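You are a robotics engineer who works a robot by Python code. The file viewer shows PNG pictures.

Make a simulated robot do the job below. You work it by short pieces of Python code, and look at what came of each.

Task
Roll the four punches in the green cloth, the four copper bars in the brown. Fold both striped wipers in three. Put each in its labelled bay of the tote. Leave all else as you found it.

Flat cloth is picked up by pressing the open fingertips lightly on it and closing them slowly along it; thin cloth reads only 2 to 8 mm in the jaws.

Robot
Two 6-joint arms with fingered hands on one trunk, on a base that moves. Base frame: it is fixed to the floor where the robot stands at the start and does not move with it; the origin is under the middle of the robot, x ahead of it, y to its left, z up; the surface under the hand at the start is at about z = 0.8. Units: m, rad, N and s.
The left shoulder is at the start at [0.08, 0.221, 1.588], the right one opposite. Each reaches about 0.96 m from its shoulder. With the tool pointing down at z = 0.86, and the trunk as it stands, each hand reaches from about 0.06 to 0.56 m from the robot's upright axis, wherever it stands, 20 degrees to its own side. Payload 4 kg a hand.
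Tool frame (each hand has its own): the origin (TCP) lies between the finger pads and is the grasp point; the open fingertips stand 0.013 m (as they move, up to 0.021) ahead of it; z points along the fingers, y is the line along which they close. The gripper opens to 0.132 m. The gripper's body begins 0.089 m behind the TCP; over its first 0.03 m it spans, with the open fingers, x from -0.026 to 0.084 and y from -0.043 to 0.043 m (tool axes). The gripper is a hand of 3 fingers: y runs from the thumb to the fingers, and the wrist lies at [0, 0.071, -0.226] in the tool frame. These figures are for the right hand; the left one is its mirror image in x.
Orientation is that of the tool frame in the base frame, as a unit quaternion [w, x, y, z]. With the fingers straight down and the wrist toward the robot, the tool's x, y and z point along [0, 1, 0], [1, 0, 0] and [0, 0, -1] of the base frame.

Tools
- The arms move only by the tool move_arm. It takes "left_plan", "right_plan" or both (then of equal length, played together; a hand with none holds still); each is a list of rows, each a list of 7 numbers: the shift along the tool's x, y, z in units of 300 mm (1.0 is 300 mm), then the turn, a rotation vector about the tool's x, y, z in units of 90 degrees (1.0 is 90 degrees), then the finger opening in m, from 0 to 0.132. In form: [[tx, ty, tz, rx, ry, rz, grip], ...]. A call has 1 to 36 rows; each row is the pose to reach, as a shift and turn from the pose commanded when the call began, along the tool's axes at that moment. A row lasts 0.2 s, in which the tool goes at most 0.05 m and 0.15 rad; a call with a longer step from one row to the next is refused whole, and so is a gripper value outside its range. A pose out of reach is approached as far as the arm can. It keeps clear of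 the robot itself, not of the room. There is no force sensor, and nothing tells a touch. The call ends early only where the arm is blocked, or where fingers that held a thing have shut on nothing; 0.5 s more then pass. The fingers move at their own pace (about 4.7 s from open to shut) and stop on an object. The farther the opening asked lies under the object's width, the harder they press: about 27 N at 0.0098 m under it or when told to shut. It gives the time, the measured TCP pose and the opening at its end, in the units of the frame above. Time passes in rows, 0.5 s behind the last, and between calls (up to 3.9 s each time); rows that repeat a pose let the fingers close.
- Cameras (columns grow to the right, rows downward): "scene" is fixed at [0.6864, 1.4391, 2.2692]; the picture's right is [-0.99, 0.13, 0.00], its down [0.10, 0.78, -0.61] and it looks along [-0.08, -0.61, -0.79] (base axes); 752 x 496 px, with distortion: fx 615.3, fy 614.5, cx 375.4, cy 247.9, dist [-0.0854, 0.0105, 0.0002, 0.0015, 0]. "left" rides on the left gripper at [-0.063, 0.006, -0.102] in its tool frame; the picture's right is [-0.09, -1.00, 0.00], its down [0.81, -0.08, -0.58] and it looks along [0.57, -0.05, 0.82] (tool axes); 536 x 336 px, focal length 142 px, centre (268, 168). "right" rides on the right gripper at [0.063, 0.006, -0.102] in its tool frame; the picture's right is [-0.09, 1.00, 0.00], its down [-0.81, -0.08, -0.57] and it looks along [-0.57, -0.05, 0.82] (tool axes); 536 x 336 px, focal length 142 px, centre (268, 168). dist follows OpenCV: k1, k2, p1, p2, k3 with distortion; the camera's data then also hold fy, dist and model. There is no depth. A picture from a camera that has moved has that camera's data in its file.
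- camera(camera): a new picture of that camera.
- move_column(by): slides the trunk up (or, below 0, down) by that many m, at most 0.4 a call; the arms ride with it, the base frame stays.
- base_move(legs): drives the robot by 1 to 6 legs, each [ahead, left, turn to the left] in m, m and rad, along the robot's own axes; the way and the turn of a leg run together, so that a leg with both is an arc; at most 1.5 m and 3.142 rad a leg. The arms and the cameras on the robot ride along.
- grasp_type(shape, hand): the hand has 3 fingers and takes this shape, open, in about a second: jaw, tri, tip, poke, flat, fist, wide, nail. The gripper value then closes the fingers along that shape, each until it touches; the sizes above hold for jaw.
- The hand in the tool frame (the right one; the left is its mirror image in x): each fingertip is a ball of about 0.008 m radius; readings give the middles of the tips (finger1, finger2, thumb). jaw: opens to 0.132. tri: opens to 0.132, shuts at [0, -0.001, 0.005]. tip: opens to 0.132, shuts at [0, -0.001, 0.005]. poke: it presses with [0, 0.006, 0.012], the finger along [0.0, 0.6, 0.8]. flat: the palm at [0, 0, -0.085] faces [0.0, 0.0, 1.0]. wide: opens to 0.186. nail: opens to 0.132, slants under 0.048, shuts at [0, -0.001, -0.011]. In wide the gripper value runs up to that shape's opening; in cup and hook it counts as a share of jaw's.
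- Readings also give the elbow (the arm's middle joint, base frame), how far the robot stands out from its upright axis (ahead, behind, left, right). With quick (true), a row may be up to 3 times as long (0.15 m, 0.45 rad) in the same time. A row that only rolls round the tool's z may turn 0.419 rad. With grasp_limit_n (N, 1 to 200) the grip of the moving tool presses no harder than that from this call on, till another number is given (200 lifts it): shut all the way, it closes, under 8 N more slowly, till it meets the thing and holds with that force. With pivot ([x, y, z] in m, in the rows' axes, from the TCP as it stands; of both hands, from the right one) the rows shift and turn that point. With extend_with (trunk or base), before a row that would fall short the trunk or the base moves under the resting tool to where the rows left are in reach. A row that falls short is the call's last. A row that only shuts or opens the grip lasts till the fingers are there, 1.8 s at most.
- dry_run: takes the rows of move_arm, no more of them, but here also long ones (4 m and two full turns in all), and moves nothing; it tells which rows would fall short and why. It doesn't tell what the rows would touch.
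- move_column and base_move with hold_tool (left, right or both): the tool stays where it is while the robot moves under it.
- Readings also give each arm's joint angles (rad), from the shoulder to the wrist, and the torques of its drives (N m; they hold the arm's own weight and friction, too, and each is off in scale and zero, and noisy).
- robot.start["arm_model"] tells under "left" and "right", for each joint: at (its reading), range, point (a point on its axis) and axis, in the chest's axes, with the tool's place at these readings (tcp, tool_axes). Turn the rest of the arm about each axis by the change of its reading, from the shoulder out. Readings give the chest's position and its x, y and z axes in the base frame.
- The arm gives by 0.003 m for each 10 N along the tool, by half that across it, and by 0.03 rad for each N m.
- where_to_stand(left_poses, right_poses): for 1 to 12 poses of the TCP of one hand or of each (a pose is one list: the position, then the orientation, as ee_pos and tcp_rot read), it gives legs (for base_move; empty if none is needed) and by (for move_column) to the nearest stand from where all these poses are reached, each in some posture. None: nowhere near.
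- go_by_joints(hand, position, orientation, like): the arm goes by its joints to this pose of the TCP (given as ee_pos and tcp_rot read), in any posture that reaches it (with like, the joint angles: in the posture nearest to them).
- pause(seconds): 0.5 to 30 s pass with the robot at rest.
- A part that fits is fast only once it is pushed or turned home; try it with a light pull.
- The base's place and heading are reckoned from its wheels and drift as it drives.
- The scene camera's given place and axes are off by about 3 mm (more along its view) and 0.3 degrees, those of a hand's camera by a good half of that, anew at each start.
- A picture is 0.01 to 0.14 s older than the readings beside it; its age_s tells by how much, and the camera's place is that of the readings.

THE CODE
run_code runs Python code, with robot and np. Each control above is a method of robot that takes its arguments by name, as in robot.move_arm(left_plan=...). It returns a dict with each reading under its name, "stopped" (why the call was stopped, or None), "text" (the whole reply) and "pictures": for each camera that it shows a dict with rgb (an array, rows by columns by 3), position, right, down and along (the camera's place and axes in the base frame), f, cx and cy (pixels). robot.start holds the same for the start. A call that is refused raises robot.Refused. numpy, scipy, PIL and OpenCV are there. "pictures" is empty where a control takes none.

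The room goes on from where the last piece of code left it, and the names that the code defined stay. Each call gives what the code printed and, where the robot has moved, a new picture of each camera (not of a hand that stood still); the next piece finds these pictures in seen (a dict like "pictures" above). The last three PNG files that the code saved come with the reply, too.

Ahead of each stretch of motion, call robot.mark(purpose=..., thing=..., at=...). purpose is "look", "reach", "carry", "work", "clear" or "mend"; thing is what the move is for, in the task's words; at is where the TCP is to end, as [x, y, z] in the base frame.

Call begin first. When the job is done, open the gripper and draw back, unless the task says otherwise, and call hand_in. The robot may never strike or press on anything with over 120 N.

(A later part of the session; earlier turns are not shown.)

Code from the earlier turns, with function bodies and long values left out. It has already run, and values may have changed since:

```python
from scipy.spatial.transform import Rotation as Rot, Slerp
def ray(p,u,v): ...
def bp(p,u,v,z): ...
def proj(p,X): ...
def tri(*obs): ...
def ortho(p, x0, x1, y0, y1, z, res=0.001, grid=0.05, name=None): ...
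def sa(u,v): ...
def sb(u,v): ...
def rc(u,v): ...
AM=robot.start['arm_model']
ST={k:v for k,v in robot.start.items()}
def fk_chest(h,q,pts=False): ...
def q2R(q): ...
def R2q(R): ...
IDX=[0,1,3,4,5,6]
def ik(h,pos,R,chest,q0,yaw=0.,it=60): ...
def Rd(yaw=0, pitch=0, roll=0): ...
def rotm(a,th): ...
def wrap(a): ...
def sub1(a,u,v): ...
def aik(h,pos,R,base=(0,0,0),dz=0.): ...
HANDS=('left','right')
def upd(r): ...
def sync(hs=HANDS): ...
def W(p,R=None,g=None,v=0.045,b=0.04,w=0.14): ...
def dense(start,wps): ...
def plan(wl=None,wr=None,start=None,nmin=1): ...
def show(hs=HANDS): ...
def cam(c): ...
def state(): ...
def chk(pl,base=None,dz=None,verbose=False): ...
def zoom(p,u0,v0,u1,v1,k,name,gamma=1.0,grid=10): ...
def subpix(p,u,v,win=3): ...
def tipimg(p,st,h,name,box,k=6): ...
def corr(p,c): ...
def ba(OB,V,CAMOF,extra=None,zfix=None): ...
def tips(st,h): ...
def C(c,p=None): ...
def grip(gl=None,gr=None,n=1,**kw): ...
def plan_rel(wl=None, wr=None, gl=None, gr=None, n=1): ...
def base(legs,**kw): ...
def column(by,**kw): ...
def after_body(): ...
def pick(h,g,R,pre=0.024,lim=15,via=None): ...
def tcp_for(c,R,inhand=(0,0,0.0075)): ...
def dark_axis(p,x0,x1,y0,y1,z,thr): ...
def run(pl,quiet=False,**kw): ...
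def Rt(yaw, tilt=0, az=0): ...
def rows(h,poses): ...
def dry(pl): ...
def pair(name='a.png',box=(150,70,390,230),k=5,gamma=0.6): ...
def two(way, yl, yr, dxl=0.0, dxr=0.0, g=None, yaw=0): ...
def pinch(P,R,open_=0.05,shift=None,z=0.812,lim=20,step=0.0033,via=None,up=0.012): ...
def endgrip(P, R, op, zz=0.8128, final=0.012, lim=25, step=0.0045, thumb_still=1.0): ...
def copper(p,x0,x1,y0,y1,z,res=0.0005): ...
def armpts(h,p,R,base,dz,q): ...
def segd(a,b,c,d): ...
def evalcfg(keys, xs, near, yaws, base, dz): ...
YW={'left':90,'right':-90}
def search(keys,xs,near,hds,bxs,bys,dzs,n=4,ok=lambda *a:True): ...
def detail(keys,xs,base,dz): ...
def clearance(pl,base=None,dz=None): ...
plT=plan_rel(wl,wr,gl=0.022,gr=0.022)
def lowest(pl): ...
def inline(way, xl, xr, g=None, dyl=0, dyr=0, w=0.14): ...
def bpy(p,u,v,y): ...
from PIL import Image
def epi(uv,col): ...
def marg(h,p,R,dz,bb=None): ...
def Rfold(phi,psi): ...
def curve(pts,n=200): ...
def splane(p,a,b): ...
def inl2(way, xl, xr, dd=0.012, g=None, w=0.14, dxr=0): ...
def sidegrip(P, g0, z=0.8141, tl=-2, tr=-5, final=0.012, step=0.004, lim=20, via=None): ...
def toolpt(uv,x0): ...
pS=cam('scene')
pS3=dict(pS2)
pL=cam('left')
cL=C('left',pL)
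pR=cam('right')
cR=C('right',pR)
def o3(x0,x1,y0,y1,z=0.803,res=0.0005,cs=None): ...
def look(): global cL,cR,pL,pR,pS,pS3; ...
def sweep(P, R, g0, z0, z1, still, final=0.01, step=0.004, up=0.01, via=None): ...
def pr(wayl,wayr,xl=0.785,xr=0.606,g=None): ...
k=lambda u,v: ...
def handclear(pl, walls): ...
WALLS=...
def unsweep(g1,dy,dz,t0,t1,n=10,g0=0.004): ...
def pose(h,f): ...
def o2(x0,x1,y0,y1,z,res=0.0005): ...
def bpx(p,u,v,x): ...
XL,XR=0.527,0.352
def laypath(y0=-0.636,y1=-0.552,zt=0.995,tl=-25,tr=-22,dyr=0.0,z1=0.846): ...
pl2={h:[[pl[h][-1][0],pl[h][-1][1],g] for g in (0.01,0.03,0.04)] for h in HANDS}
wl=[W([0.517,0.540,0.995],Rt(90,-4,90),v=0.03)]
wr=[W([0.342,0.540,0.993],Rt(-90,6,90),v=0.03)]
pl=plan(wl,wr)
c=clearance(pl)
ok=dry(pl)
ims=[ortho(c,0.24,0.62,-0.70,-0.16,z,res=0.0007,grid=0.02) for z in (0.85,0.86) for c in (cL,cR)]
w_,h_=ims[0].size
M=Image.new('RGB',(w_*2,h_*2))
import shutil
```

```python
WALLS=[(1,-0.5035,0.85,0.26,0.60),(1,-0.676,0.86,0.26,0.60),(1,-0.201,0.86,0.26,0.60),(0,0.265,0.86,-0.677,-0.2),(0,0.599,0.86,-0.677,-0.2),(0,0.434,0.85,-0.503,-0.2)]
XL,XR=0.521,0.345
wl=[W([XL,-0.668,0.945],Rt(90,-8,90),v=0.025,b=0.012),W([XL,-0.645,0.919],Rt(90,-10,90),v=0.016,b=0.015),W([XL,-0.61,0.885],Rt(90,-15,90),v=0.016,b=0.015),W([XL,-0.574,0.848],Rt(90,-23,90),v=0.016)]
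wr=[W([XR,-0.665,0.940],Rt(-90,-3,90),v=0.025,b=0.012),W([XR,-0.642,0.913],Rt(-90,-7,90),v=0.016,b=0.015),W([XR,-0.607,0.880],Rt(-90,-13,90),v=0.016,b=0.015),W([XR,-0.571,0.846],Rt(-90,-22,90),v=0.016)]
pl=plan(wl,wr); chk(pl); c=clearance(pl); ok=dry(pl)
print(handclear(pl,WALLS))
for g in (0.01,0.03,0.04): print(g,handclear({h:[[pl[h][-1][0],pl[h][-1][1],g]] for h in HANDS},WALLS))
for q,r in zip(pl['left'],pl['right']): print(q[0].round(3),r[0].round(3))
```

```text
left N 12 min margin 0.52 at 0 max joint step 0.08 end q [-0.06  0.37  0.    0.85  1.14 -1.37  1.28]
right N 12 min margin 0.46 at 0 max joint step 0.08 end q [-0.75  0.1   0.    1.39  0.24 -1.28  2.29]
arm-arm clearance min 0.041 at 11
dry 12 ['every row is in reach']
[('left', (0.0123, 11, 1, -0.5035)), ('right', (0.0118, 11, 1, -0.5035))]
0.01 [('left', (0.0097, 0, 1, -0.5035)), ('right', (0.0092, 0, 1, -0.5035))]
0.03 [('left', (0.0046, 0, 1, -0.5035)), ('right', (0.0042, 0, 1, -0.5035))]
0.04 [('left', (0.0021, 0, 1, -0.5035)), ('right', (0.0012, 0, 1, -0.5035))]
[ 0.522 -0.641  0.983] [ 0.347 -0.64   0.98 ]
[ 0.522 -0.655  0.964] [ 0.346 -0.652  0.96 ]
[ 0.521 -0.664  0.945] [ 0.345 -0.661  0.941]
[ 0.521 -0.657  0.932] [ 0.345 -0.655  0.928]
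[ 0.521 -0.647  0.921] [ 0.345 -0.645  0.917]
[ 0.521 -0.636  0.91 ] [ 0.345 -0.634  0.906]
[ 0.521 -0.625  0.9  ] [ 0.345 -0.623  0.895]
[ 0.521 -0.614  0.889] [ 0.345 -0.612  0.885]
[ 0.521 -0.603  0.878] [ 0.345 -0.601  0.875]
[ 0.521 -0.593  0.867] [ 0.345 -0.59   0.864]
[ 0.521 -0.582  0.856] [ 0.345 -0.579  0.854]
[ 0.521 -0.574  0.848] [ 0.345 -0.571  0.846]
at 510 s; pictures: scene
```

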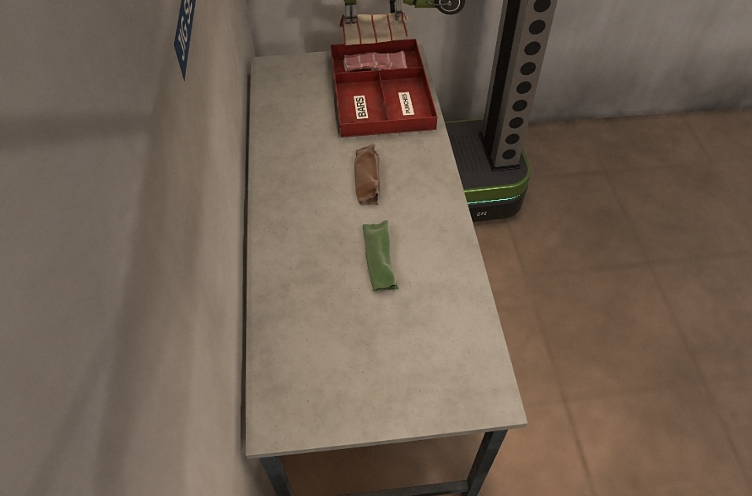

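```python
robot.mark(purpose='carry',thing='cream striped wiper into the WIPERS bay',at=[0.521,-0.574,0.848])
run({h:pl[h][:8] for h in HANDS},grasp_limit_n=15)
look()
a=zoom(pL,200,60,380,300,4,None,0.6); b_=zoom(pR,200,0,380,240,4,None,0.6)
M=Image.new('RGB',(a.width+b_.width,max(a.height,b_.height))); M.paste(a,(0,0)); M.paste(b_,(a.width,0)); M.save('a.png')
zoom(pS,320,20,440,90,10,'s.png',0.7)
```

```text
rows 8
left pos [0.5205, -0.615, 0.8892] err mm [-0.5 -0.8  0.2] rot err [0.2 0.2 0.1] grip 0.0096 q [-0.201, 0.316, 0.0, 1.127, 0.958, -1.339, 1.581] tips [[-0.0118, 0.0108, 0.0042], [0.0119, 0.0086, 0.0037], [-0.0003, -0.007, 0.001]] tq [-0.07, 14.22, -0.74, 6.31, 0.55, 0.09, 0.12]
right pos [0.3452, -0.613, 0.8849] err mm [ 0.2 -0.7 -0.1] rot err [-0.2 -0.1 -0.1] grip 0.0096 q [-0.592, -0.052, 0.0, 1.676, 0.403, -1.353, 2.136] tips [[0.0121, 0.01, 0.0038], [-0.0116, 0.0099, 0.0037], [0.0001, -0.0076, 0.0014]] tq [1.88, 7.59, -3.03, 7.02, -0.05, 0.08, -0.16]
t 512.6 base [-0.0373, -0.6169, 0.004] chest [-0.0347, -0.6177, 1.5171] stopped None
at 513 s; pictures: scene, right, left, a.png, s.png
```

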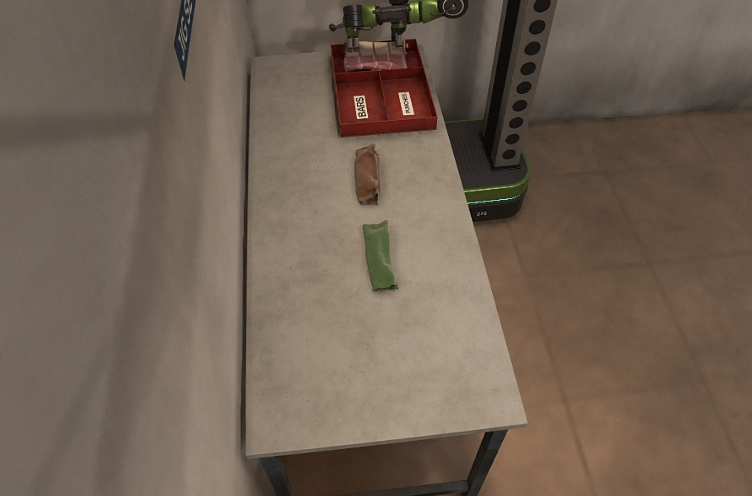

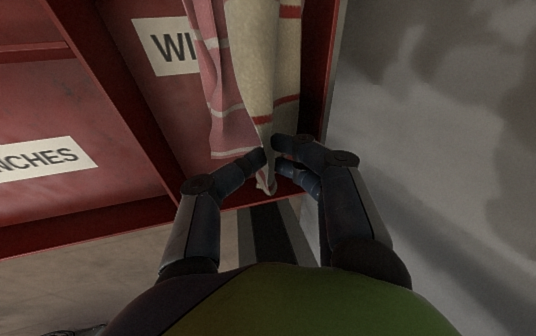

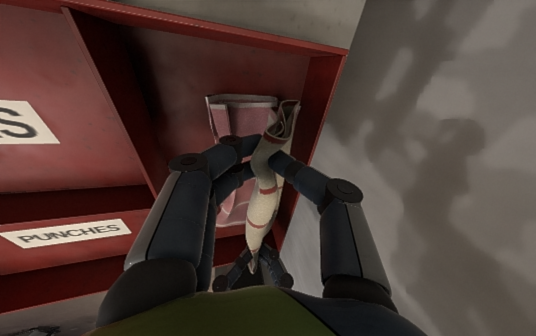

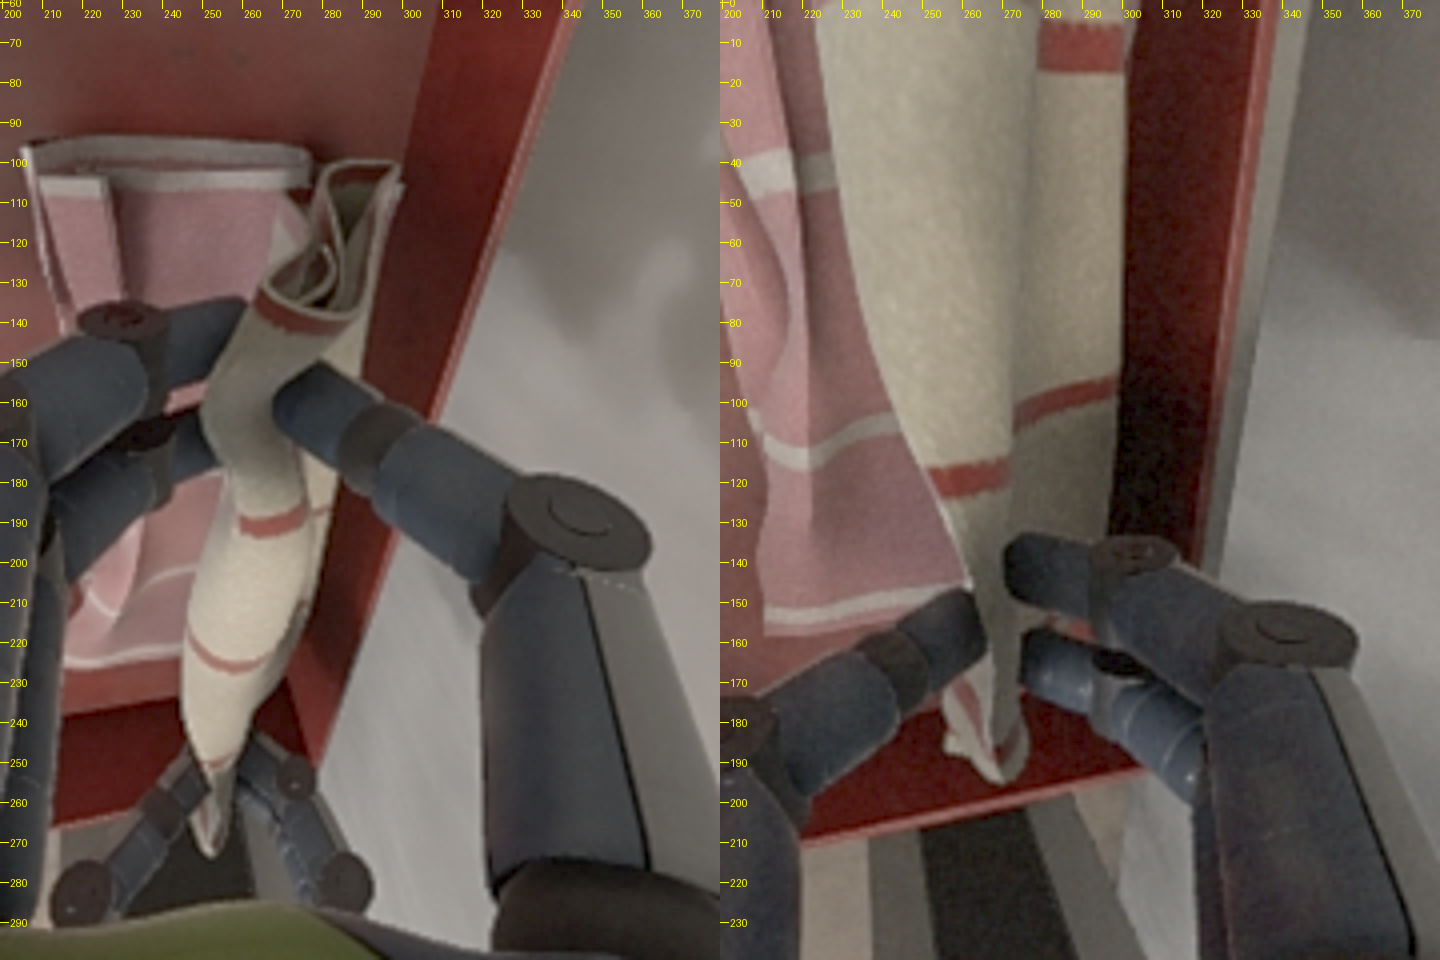

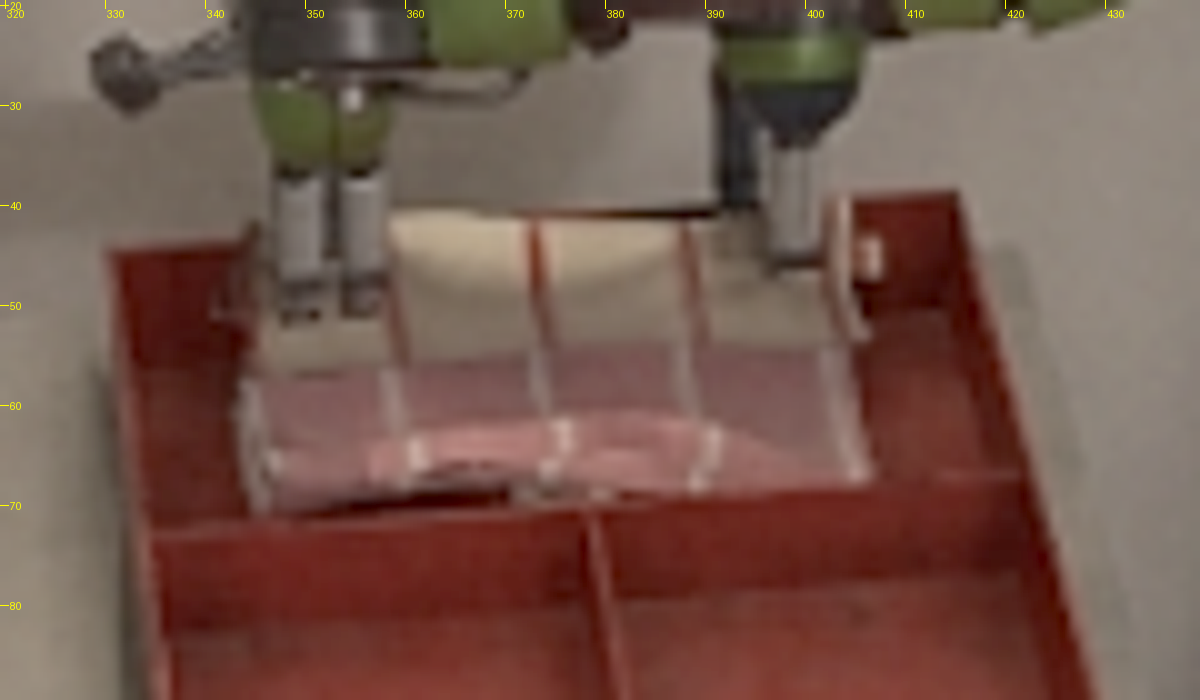

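```python
o2(0.28,0.60,-0.70,-0.48,0.815,res=0.0004)
im=Image.open('o.png'); Image.fromarray((255*(np.array(im)/255.)**0.6).astype(np.uint8)).save('b.png')
run({h:pl[h][8:] for h in HANDS},grasp_limit_n=15)
look()
a=zoom(pL,160,60,380,300,4,None,0.6); b_=zoom(pR,160,0,380,240,4,None,0.6)
M=Image.new('RGB',(a.width+b_.width,max(a.height,b_.height))); M.paste(a,(0,0)); M.paste(b_,(a.width,0)); M.save('a.png')
zoom(pS,320,20,440,90,10,'s.png',0.7)
```

```text
rows 4
left pos [0.5204, -0.5755, 0.8487] err mm [-0.6 -1.5  0.7] rot err [0.3 0.  0. ] grip 0.0096 q [-0.063, 0.361, 0.0, 0.873, 1.133, -1.37, 1.292] tips [[-0.0118, 0.0108, 0.0042], [0.0119, 0.0086, 0.0037], [-0.0003, -0.007, 0.001]] tq [0.2, 14.26, -0.98, 5.59, 0.8, -0.18, 0.06]
right pos [0.3448, -0.5715, 0.8459] err mm [-0.2 -0.5 -0.1] rot err [ 0.1 -0.  -0.1] grip 0.0096 q [-0.754, 0.098, 0.0, 1.393, 0.236, -1.274, 2.288] tips [[0.0121, 0.01, 0.0038], [-0.0116, 0.0099, 0.0037], [0.0001, -0.0076, 0.0014]] tq [1.55, 10.2, -3.06, 6.58, -0.28, -0.17, -0.13]
t 514.7 base [-0.0373, -0.6169, 0.004] chest [-0.0345, -0.6169, 1.5171] stopped None
at 515 s; pictures: scene, right, left, b.png, a.png, s.png
```

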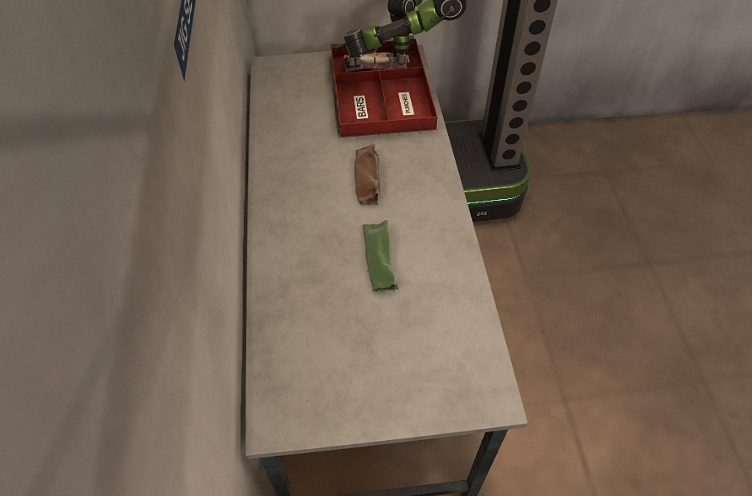

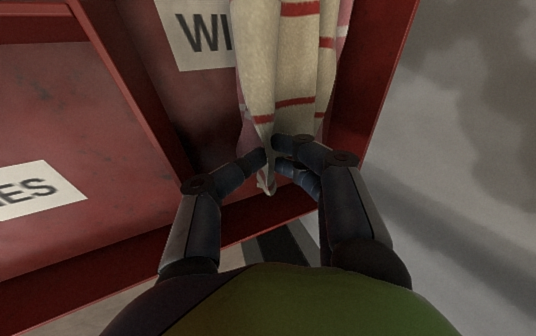

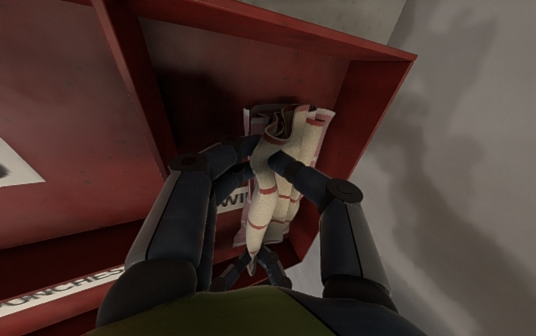

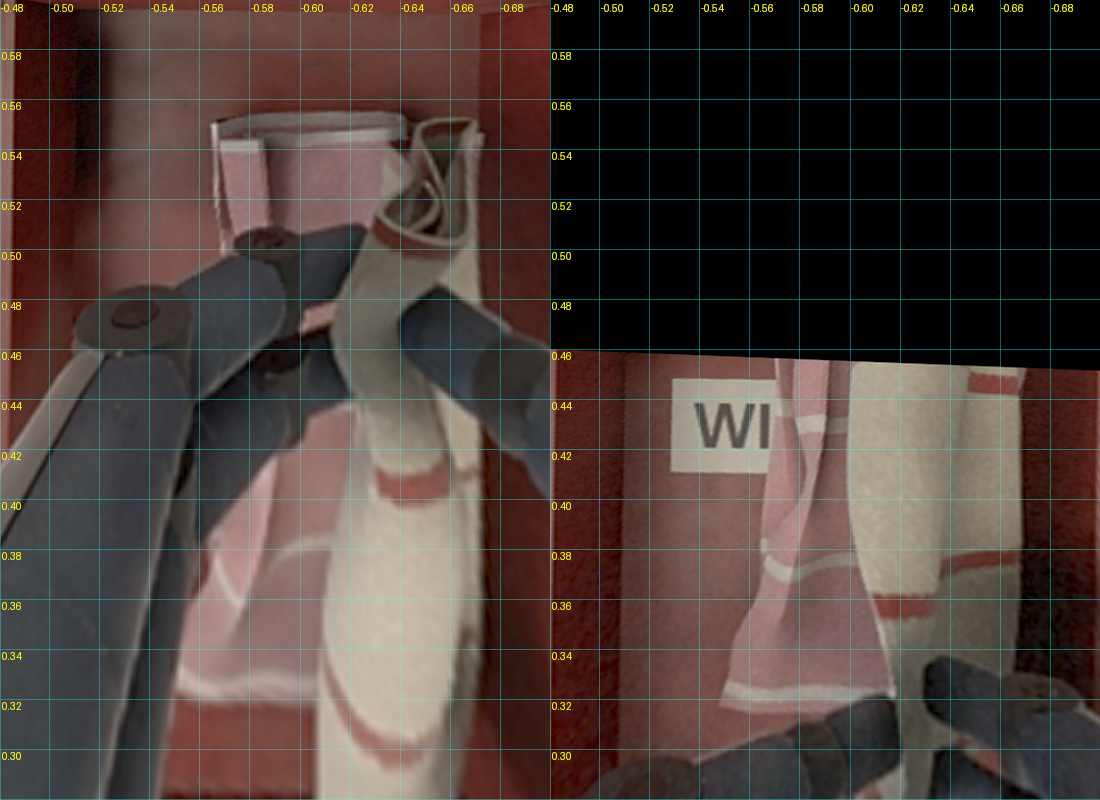

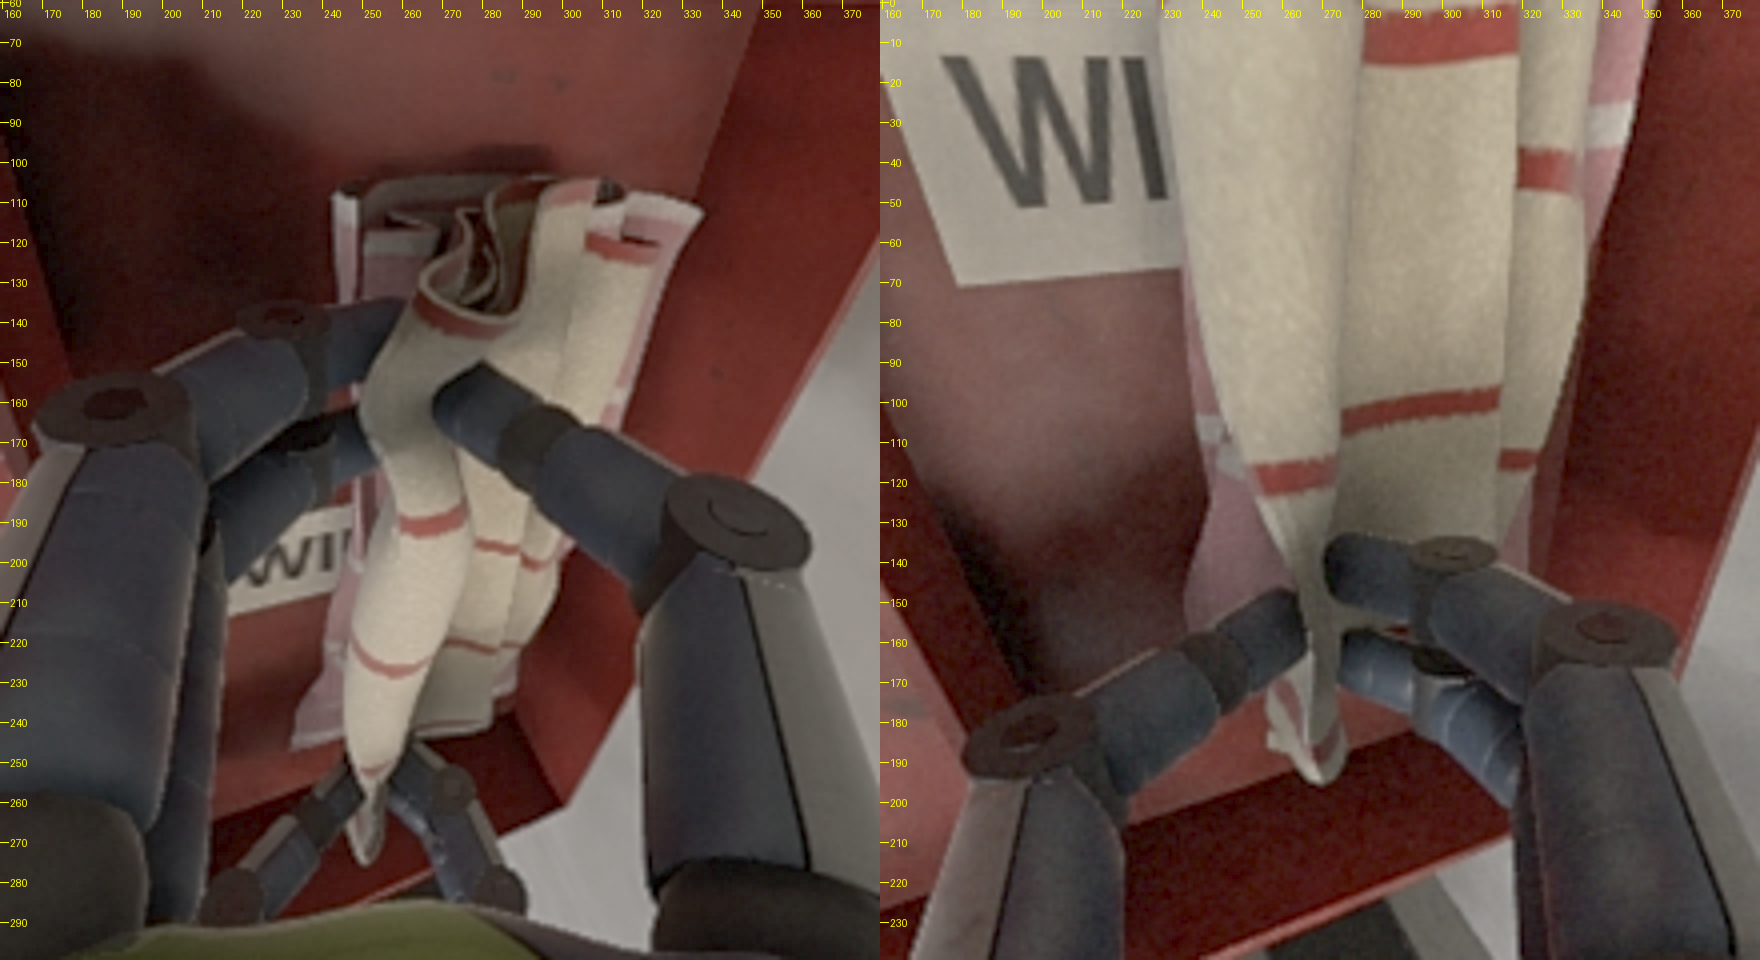

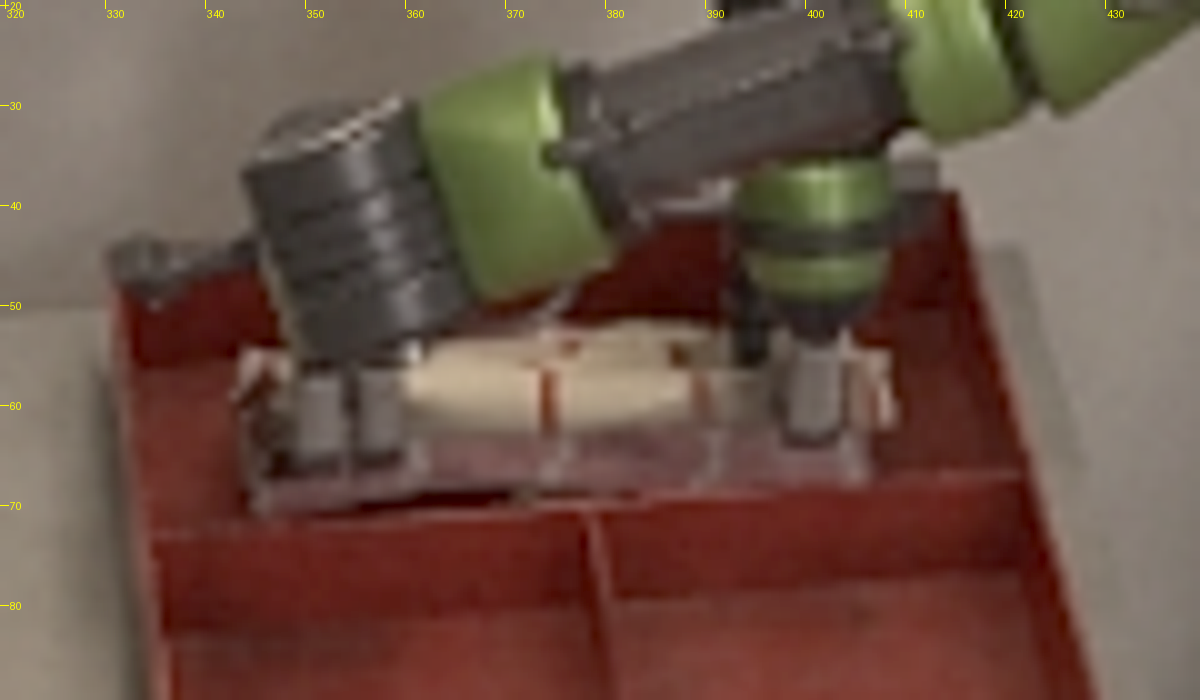

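```python
wl=[W([XL,-0.566,0.858],Rt(90,-20,90),0.034,v=0.01,b=0.008),W([XL,-0.545,0.872],Rt(90,-12,90),0.036,v=0.015,b=0.01),W([XL,-0.54,0.895],Rt(90,-8,90),0.036,v=0.02)]
wr=[W([XR,-0.563,0.856],Rt(-90,-19,90),0.034,v=0.01,b=0.008),W([XR,-0.542,0.871],Rt(-90,-10,90),0.036,v=0.015,b=0.01),W([XR,-0.54,0.895],Rt(-90,-4,90),0.036,v=0.02)]
pl=plan_rel(wl,wr,gl=0.028,gr=0.028); chk(pl); c=clearance(pl); ok=dry(pl)
hc=handclear(pl,WALLS); print(hc)
robot.mark(purpose='clear',thing='cream striped wiper in the WIPERS bay',at=[XL,-0.54,0.895])
if ok and min(c)>0.025 and min(x[1][0] for x in hc)>0.003:
    run(pl)
    look()
    a=zoom(pL,160,60,380,300,4,None,0.6); b_=zoom(pR,160,0,380,240,4,None,0.6)
    M=Image.new('RGB',(a.width+b_.width,max(a.height,b_.height))); M.paste(a,(0,0)); M.paste(b_,(a.width,0)); M.save('a.png')
    zoom(pS,320,20,440,90,10,'s.png',0.7)
    o2(0.28,0.60,-0.70,-0.48,0.825,res=0.0004)
    im=Image.open('o.png'); Image.fromarray((255*(np.array(im)/255.)**0.6).astype(np.uint8)).save('o.png')
```

```text
left N 7 min margin 0.55 at 6 max joint step 0.08 end q [-0.1   0.28  0.    1.23  0.84 -1.46  1.59]
right N 7 min margin 0.72 at 0 max joint step 0.07 end q [-0.67  0.01  0.    1.62  0.5  -1.24  2.18]
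arm-arm clearance min 0.041 at 0
dry 7 ['every row is in reach']
[('left', (0.0051, 0, 1, -0.5035)), ('right', (0.0048, 0, 1, -0.5035))]
rows 7
left pos [0.5203, -0.5414, 0.895] err mm [-0.7 -1.4  0. ] rot err [-0.1  0.   0. ] grip 0.0351 q [-0.098, 0.279, 0.0, 1.234, 0.841, -1.464, 1.587] tips [[-0.0127, 0.0265, 0.0048], [0.0119, 0.0256, 0.004], [0.0002, -0.027, 0.0037]] tq [0.38, 13.74, -0.44, 6.53, 0.57, -0.1, 0.16]
right pos [0.3455, -0.5407, 0.8951] err mm [ 0.5 -0.7  0.1] rot err [ 0.2 -0.  -0.1] grip 0.0351 q [-0.672, 0.009, 0.0, 1.625, 0.504, -1.243, 2.182] tips [[0.0122, 0.0263, 0.0049], [-0.0116, 0.0267, 0.006], [0.0004, -0.0273, 0.004]] tq [1.38, 9.71, -3.0, 6.64, -0.18, 0.27, -0.2]
t 517.3 base [-0.0373, -0.6169, 0.004] chest [-0.0346, -0.6171, 1.5171] stopped None
at 517 s; pictures: scene, right, left, a.png, s.png, o.png
```

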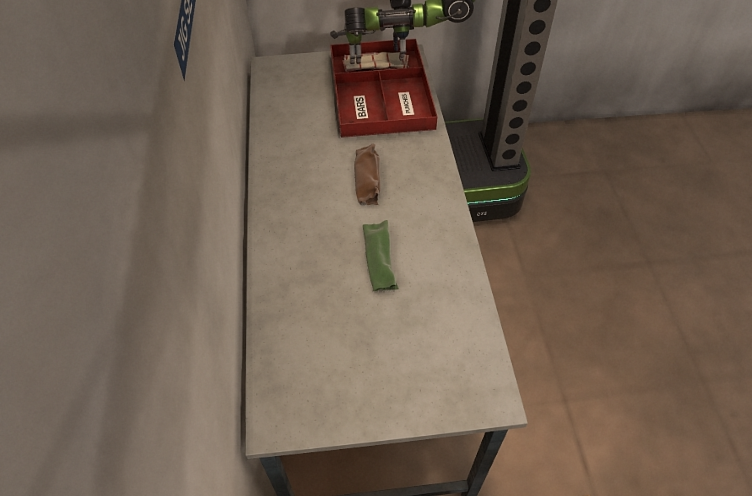

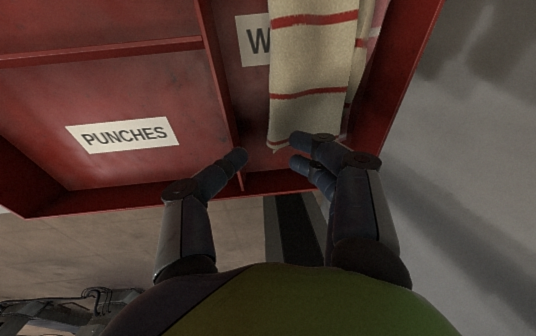

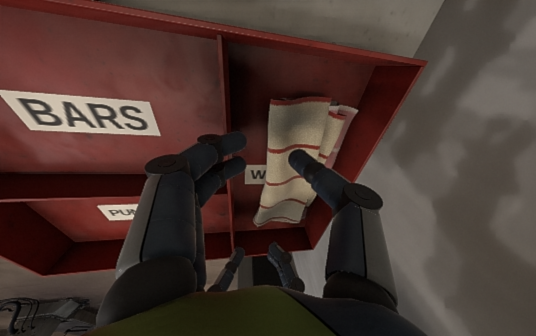

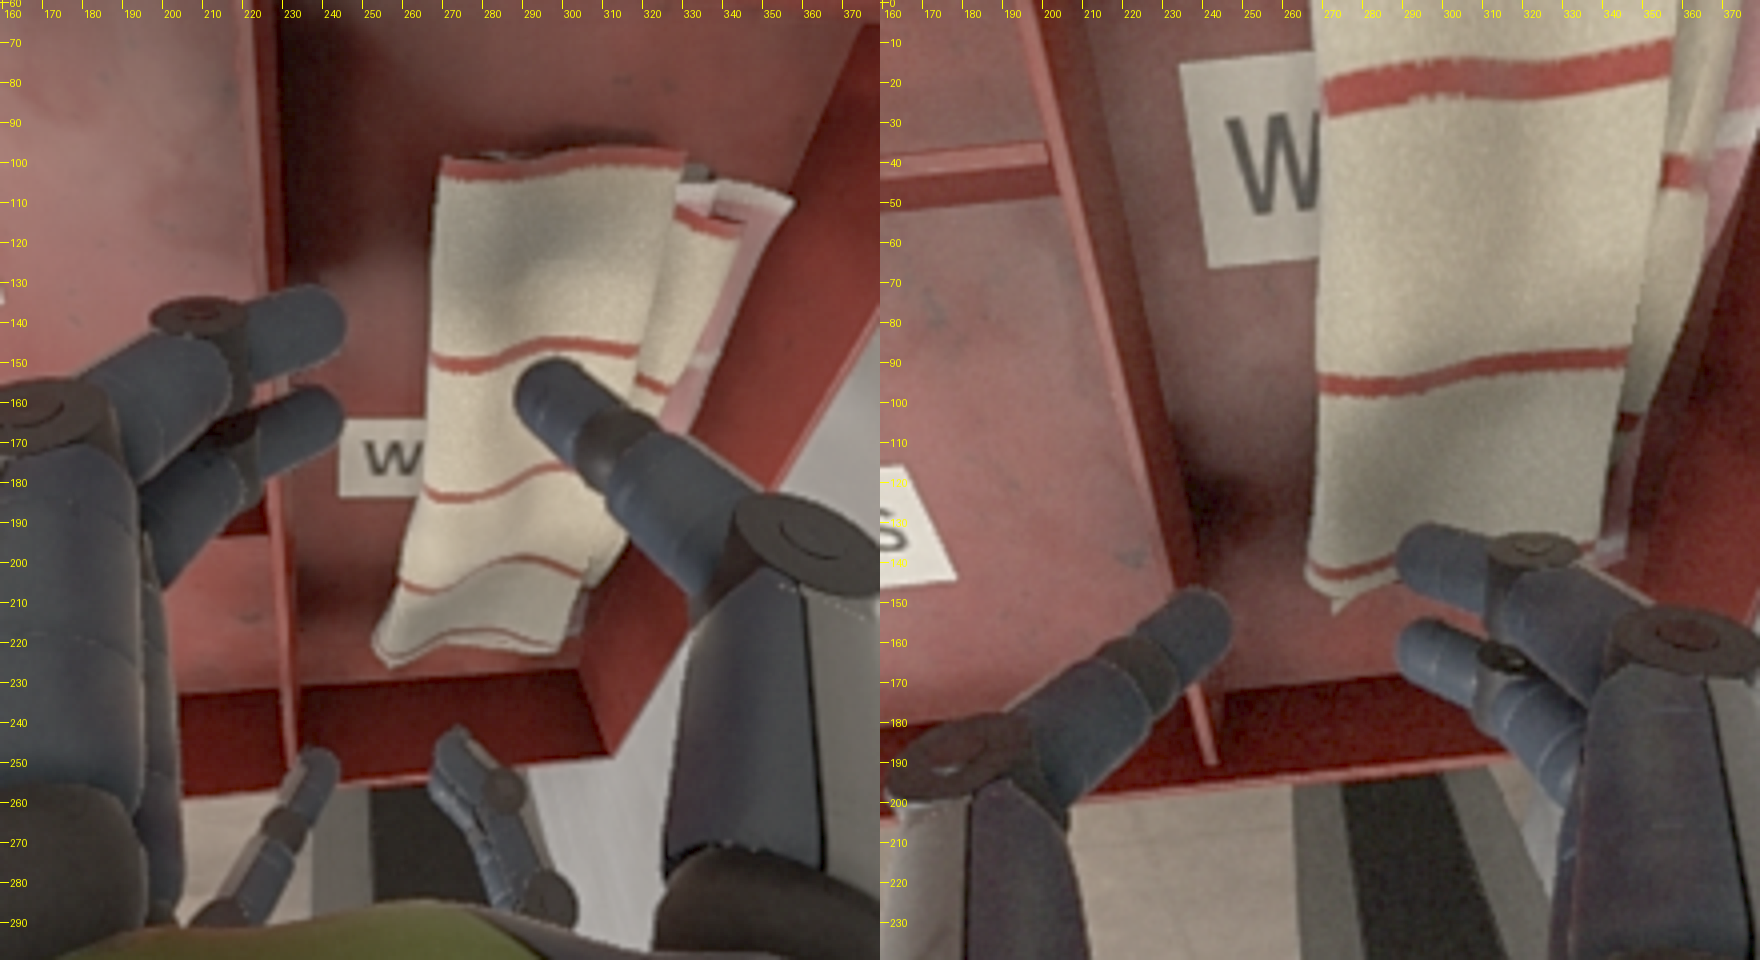

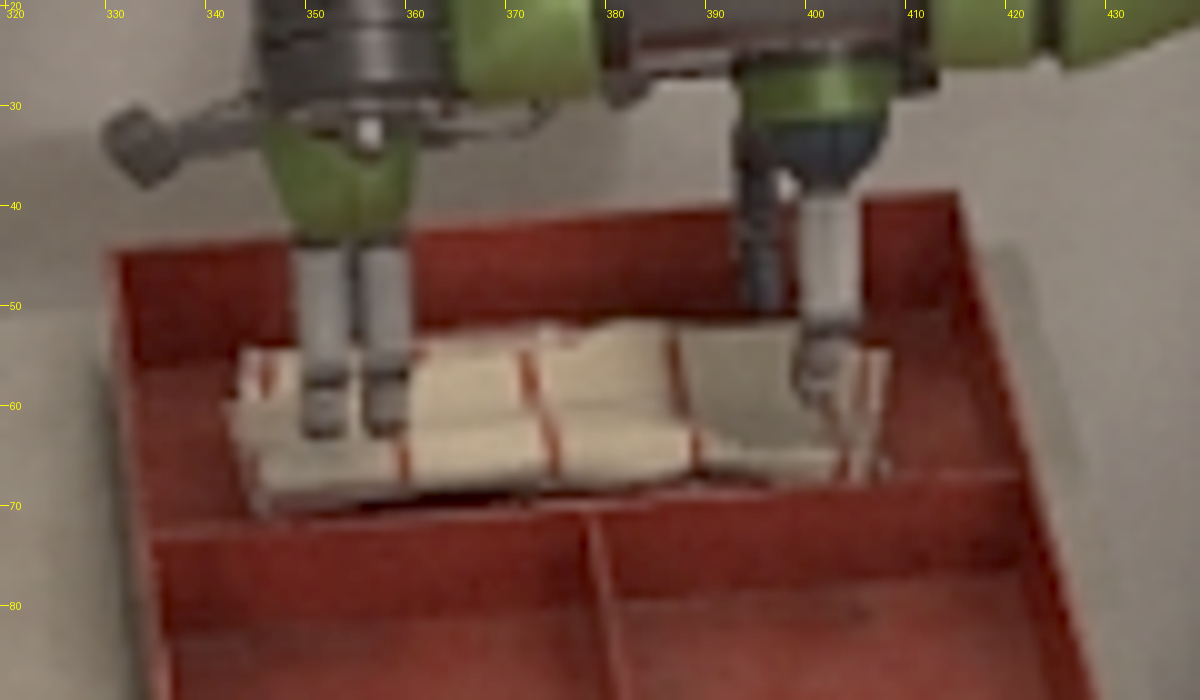

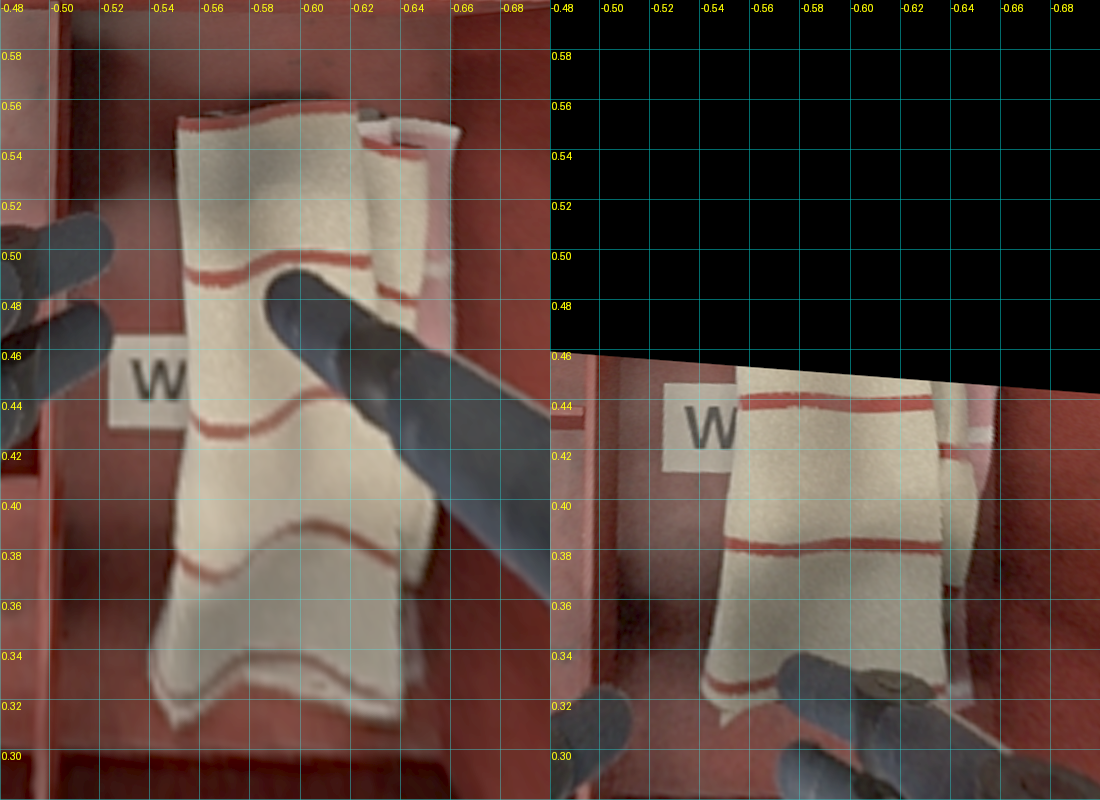

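```python
for h in HANDS:
    print(h)
    for p,R,g in plT[h][::2]:
        s=aik(h,p,R,(0.075,0.0,0),-0.14)
        print(p.round(3),R[:,2].round(2),R[:,1].round(2),round(g,3))
print(YW, state(), np.array(AM['left']['range']).round(2).tolist(), IDX)
ortho(pS3,0.24,0.70,-0.55,0.55,0.815,res=0.0007,grid=0.05,name='o.png')
```

```text
left
[0.515 0.109 0.828] [ 0.71  0.   -0.71] [-0.71 -0.   -0.71] 0.022
[0.494 0.113 0.843] [ 0.71  0.   -0.71] [-0.71 -0.   -0.71] 0.026
[0.487 0.122 0.858] [ 0.7   0.   -0.72] [-0.7  -0.2  -0.68] 0.029
[0.484 0.139 0.879] [ 0.68  0.   -0.73] [-0.65 -0.47 -0.61] 0.034
[0.488 0.152 0.888] [ 0.68  0.   -0.73] [-0.52 -0.7  -0.49] 0.037
[0.495 0.165 0.893] [ 0.68  0.   -0.73] [-0.36 -0.87 -0.34] 0.04
[0.504 0.179 0.896] [ 0.68  0.   -0.73] [-0.17 -0.97 -0.16] 0.043
[0.513 0.19  0.899] [ 0.68 -0.   -0.73] [ 0.04 -1.    0.04] 0.045
[0.519 0.196 0.9  ] [ 0.68 -0.   -0.73] [ 0.24 -0.94  0.23] 0.046
[0.526 0.202 0.9  ] [ 0.69 -0.   -0.73] [ 0.42 -0.81  0.41] 0.047
[0.533 0.207 0.9  ] [ 0.69 -0.   -0.72] [ 0.57 -0.61  0.55] 0.048
[0.54  0.212 0.9  ] [ 0.69 -0.   -0.72] [ 0.67 -0.36  0.65] 0.049
[0.546 0.214 0.899] [ 0.69 -0.   -0.72] [ 0.72 -0.09  0.69] 0.05
[0.552 0.212 0.896] [ 0.65  0.03 -0.76] [0.74 0.19 0.64] 0.05
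[0.557 0.206 0.893] [ 0.57  0.04 -0.82] [0.72 0.44 0.53] 0.05
[0.561 0.197 0.889] [ 0.49  0.03 -0.87] [0.64 0.67 0.38] 0.05
[0.563 0.188 0.884] [ 0.4   0.01 -0.92] [0.5  0.84 0.22] 0.05
[0.562 0.173 0.876] [ 0.24  0.03 -0.97] [0.32 0.94 0.11] 0.052
[0.559 0.159 0.869] [ 0.08  0.02 -1.  ] [0.11 0.99 0.03] 0.054
[0.558 0.152 0.865] [-0.  0. -1.] [0. 1. 0.] 0.055
right
[ 0.515 -0.085  0.828] [ 0.71  0.   -0.71] [-0.71  0.   -0.71] 0.022
[ 0.493 -0.088  0.843] [ 0.71 -0.   -0.71] [-0.71  0.01 -0.71] 0.026
[ 0.485 -0.092  0.859] [ 0.7  -0.   -0.71] [-0.7   0.21 -0.69] 0.03
[ 0.476 -0.099  0.883] [ 0.7  -0.   -0.72] [-0.63  0.48 -0.61] 0.035
[ 0.474 -0.1    0.889] [ 0.69  0.03 -0.73] [-0.53  0.71 -0.47] 0.037
[ 0.472 -0.1    0.893] [ 0.68  0.06 -0.73] [-0.38  0.88 -0.28] 0.04
[ 0.471 -0.099  0.896] [ 0.69  0.1  -0.72] [-0.21  0.98 -0.07] 0.043
[ 0.469 -0.097  0.899] [ 0.69  0.12 -0.71] [-0.02  0.99  0.15] 0.045
[ 0.466 -0.088  0.9  ] [ 0.68  0.14 -0.72] [0.18 0.92 0.35] 0.046
[ 0.462 -0.077  0.9  ] [ 0.66  0.15 -0.73] [0.38 0.78 0.5 ] 0.047
[ 0.459 -0.066  0.9  ] [ 0.65  0.17 -0.74] [0.55 0.57 0.61] 0.048
[ 0.455 -0.055  0.9  ] [ 0.64  0.2  -0.74] [0.67 0.31 0.67] 0.049
[ 0.451 -0.045  0.899] [ 0.64  0.22 -0.73] [0.75 0.03 0.66] 0.05
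[ 0.442 -0.023  0.897] [ 0.6   0.2  -0.78] [ 0.8  -0.22  0.56] 0.05
[0.429 0.007 0.894] [ 0.5   0.16 -0.85] [ 0.81 -0.45  0.39] 0.05
[0.415 0.037 0.89 ] [ 0.39  0.15 -0.91] [ 0.74 -0.65  0.21] 0.05
[0.403 0.067 0.885] [ 0.27  0.17 -0.95] [ 0.59 -0.8   0.02] 0.05
[0.39  0.101 0.877] [ 0.17  0.09 -0.98] [ 0.37 -0.93 -0.02] 0.052
[0.379 0.135 0.869] [ 0.06  0.02 -1.  ] [ 0.13 -0.99 -0.02] 0.054
[0.374 0.152 0.865] [ 0. -0. -1.] [ 0. -1.  0.] 0.055
{'left': 90, 'right': -90} ((-0.0355, -0.6158, 0.006), np.float64(-0.07030000000000003)) [[-1.87, 1.87], [-1.15, 2.16], [0.0, 0.0], [0.03, 2.57], [-2.86, 2.86], [-2.01, 2.01], [-3.0, 3.0]] [0, 1, 3, 4, 5, 6]
at 517 s; pictures: o.png
```

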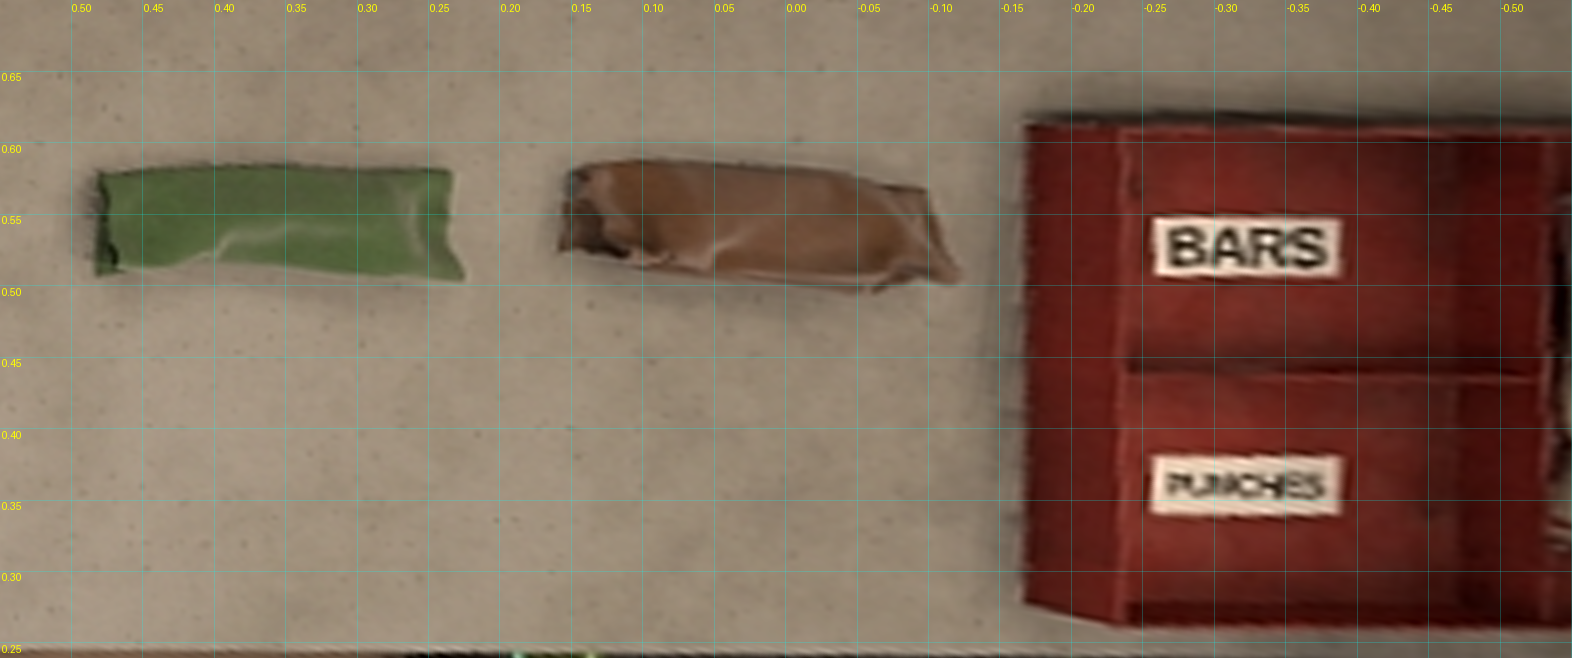

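```python
def cfg(xc,yc,z,half,roll,bb,dz,tilt=0,yaws=(0,0)):
    out=[];caps={}
    for h,s,yw in (('left',1,yaws[0]),('right',-1,yaws[1])):
        # roll>0: wrists lean apart
        R=Rot.from_euler('x',-s*roll,degrees=True).as_matrix()@Rt(yw,tilt)
        p=np.array([xc,yc+s*half,z]); a=aik(h,p,R,bb,dz)
        if not a: return None
        out.append((round(float(a[1][0]),2),a[1][1].round(2).tolist())); caps[h]=armpts(h,p,R,bb,dz,a[1][1])
    c=min(segd(a,b_,c_,d_)-r1-r2 for a,b_,r1 in caps['left'][1:] for c_,d_,r2 in caps['right'][1:])
    return round(float(c),3),out
for dz in (-0.07,-0.02):
  for bx in (0.05,0.10):
    print('dz',dz,'bx',bx)
    for nm,xc,yc,z in (('gpick',0.545,0.15,0.813),('gpick0',0.545,0.0,0.813),('glift',0.45,0.0,0.98),('gplace',0.35,-0.17,0.82),('ghigh',0.35,-0.17,0.98),('bpick',0.545,0.19,0.813),('bhigh',0.53,0.0,0.98),('bplace',0.52,-0.17,0.82)):
        print('  ',nm,cfg(xc,yc,z,0.094,7,(bx,0,0),dz))
print(Rot.from_euler('x',-7,degrees=True).as_matrix()@Rt(0,0))
```

```text
dz -0.07 bx 0.05
   gpick None
   gpick0 (0.034, [(0.12, [-0.2, 0.42, 0.0, 0.8, 0.23, -1.89, 0.15]), (0.12, [-0.2, 0.42, 0.0, 0.8, 0.23, -1.89, 0.15])])
   glift (0.034, [(-0.47, [-0.25, 0.07, 0.0, 1.78, 0.41, -2.48, 0.45]), (-0.47, [-0.25, 0.07, 0.0, 1.78, 0.41, -2.48, 0.45])])
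   gplace (0.034, [(0.18, [-0.75, 0.08, 0.0, 1.3, 0.55, -1.83, 0.72]), (-0.09, [0.24, -0.18, 0.0, 1.57, -0.07, -2.1, -0.3])])
   ghigh (0.034, [(-0.21, [-0.75, 0.05, 0.0, 1.8, 0.69, -2.22, 1.03]), (-0.55, [0.24, -0.21, 0.0, 2.07, -0.11, -2.56, -0.35])])
   bpick None
   bhigh (0.034, [(-0.43, [-0.21, 0.28, 0.0, 1.51, 0.35, -2.43, 0.36]), (-0.43, [-0.21, 0.28, 0.0, 1.51, 0.35, -2.43, 0.36])])
   bplace (0.034, [(0.32, [-0.53, 0.61, 0.0, 0.5, 0.42, -1.68, 0.41]), (-0.01, [0.15, 0.3, 0.0, 1.01, -0.01, -2.01, -0.2])])
dz -0.07 bx 0.1
   gpick (0.034, [(-0.02, [0.12, 0.21, 0.0, 1.1, 0.02, -2.02, -0.16]), (0.23, [-0.52, 0.45, 0.0, 0.75, 0.42, -1.77, 0.44])])
   gpick0 (0.034, [(0.04, [-0.22, 0.24, 0.0, 1.07, 0.26, -1.97, 0.2]), (0.04, [-0.22, 0.24, 0.0, 1.07, 0.26, -1.97, 0.2])])
   glift (0.034, [(-0.47, [-0.28, -0.06, 0.0, 1.92, 0.45, -2.48, 0.51]), (-0.47, [-0.28, -0.06, 0.0, 1.92, 0.45, -2.48, 0.51])])
   gplace (0.034, [(0.22, [-0.84, -0.02, 0.0, 1.41, 0.59, -1.79, 0.81]), (-0.06, [0.29, -0.31, 0.0, 1.68, -0.1, -2.07, -0.35])])
   ghigh (0.034, [(-0.16, [-0.84, -0.04, 0.0, 1.9, 0.71, -2.17, 1.12]), (-0.52, [0.29, -0.34, 0.0, 2.17, -0.16, -2.53, -0.43])])
   bpick (0.034, [(-0.01, [0.21, 0.24, 0.0, 1.07, -0.04, -2.02, -0.25]), (0.33, [-0.59, 0.56, 0.0, 0.56, 0.45, -1.67, 0.46])])
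   bhigh (0.034, [(-0.46, [-0.23, 0.15, 0.0, 1.69, 0.39, -2.47, 0.41]), (-0.46, [-0.23, 0.15, 0.0, 1.69, 0.39, -2.47, 0.41])])
   bplace (0.034, [(0.2, [-0.58, 0.39, 0.0, 0.87, 0.46, -1.8, 0.52]), (-0.06, [0.17, 0.14, 0.0, 1.22, -0.02, -2.07, -0.22])])
dz -0.02 bx 0.05
   gpick None
   gpick0 None
   glift (0.034, [(-0.34, [-0.25, 0.06, 0.0, 1.65, 0.35, -2.34, 0.37]), (-0.34, [-0.25, 0.06, 0.0, 1.65, 0.35, -2.34, 0.37])])
   gplace (0.034, [(0.33, [-0.75, 0.14, 0.0, 1.06, 0.53, -1.68, 0.63]), (0.06, [0.24, -0.13, 0.0, 1.37, -0.07, -1.94, -0.28])])
   ghigh (0.034, [(-0.1, [-0.75, 0.04, 0.0, 1.67, 0.63, -2.11, 0.92]), (-0.41, [0.24, -0.22, 0.0, 1.93, -0.09, -2.41, -0.33])])
   bpick None
   bhigh (0.034, [(-0.29, [-0.21, 0.27, 0.0, 1.37, 0.3, -2.3, 0.29]), (-0.29, [-0.21, 0.27, 0.0, 1.37, 0.3, -2.3, 0.29])])
   bplace None
dz -0.02 bx 0.1
   gpick None
   gpick0 (0.034, [(0.24, [-0.22, 0.34, 0.0, 0.76, 0.24, -1.77, 0.14]), (0.24, [-0.22, 0.34, 0.0, 0.76, 0.24, -1.77, 0.14])])
   glift (0.034, [(-0.34, [-0.28, -0.07, 0.0, 1.79, 0.39, -2.34, 0.42]), (-0.34, [-0.28, -0.07, 0.0, 1.79, 0.39, -2.34, 0.42])])
   gplace (0.034, [(0.35, [-0.84, 0.04, 0.0, 1.19, 0.57, -1.65, 0.72]), (0.08, [0.29, -0.26, 0.0, 1.48, -0.1, -1.93, -0.33])])
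   ghigh (0.034, [(-0.05, [-0.84, -0.05, 0.0, 1.77, 0.66, -2.06, 1.01]), (-0.38, [0.29, -0.35, 0.0, 2.04, -0.13, -2.38, -0.39])])
   bpick None
   bhigh (0.034, [(-0.33, [-0.23, 0.14, 0.0, 1.55, 0.34, -2.33, 0.34]), (-0.33, [-0.23, 0.14, 0.0, 1.55, 0.34, -2.33, 0.34])])
   bplace (0.034, [(0.36, [-0.58, 0.56, 0.0, 0.4, 0.45, -1.53, 0.39]), (0.12, [0.17, 0.21, 0.0, 0.97, -0.02, -1.89, -0.21])])
[[ 0.      1.      0.    ]
 [ 0.9925  0.     -0.1219]
 [-0.1219  0.     -0.9925]]
at 517 s; pictures: none, as the robot has not moved
```

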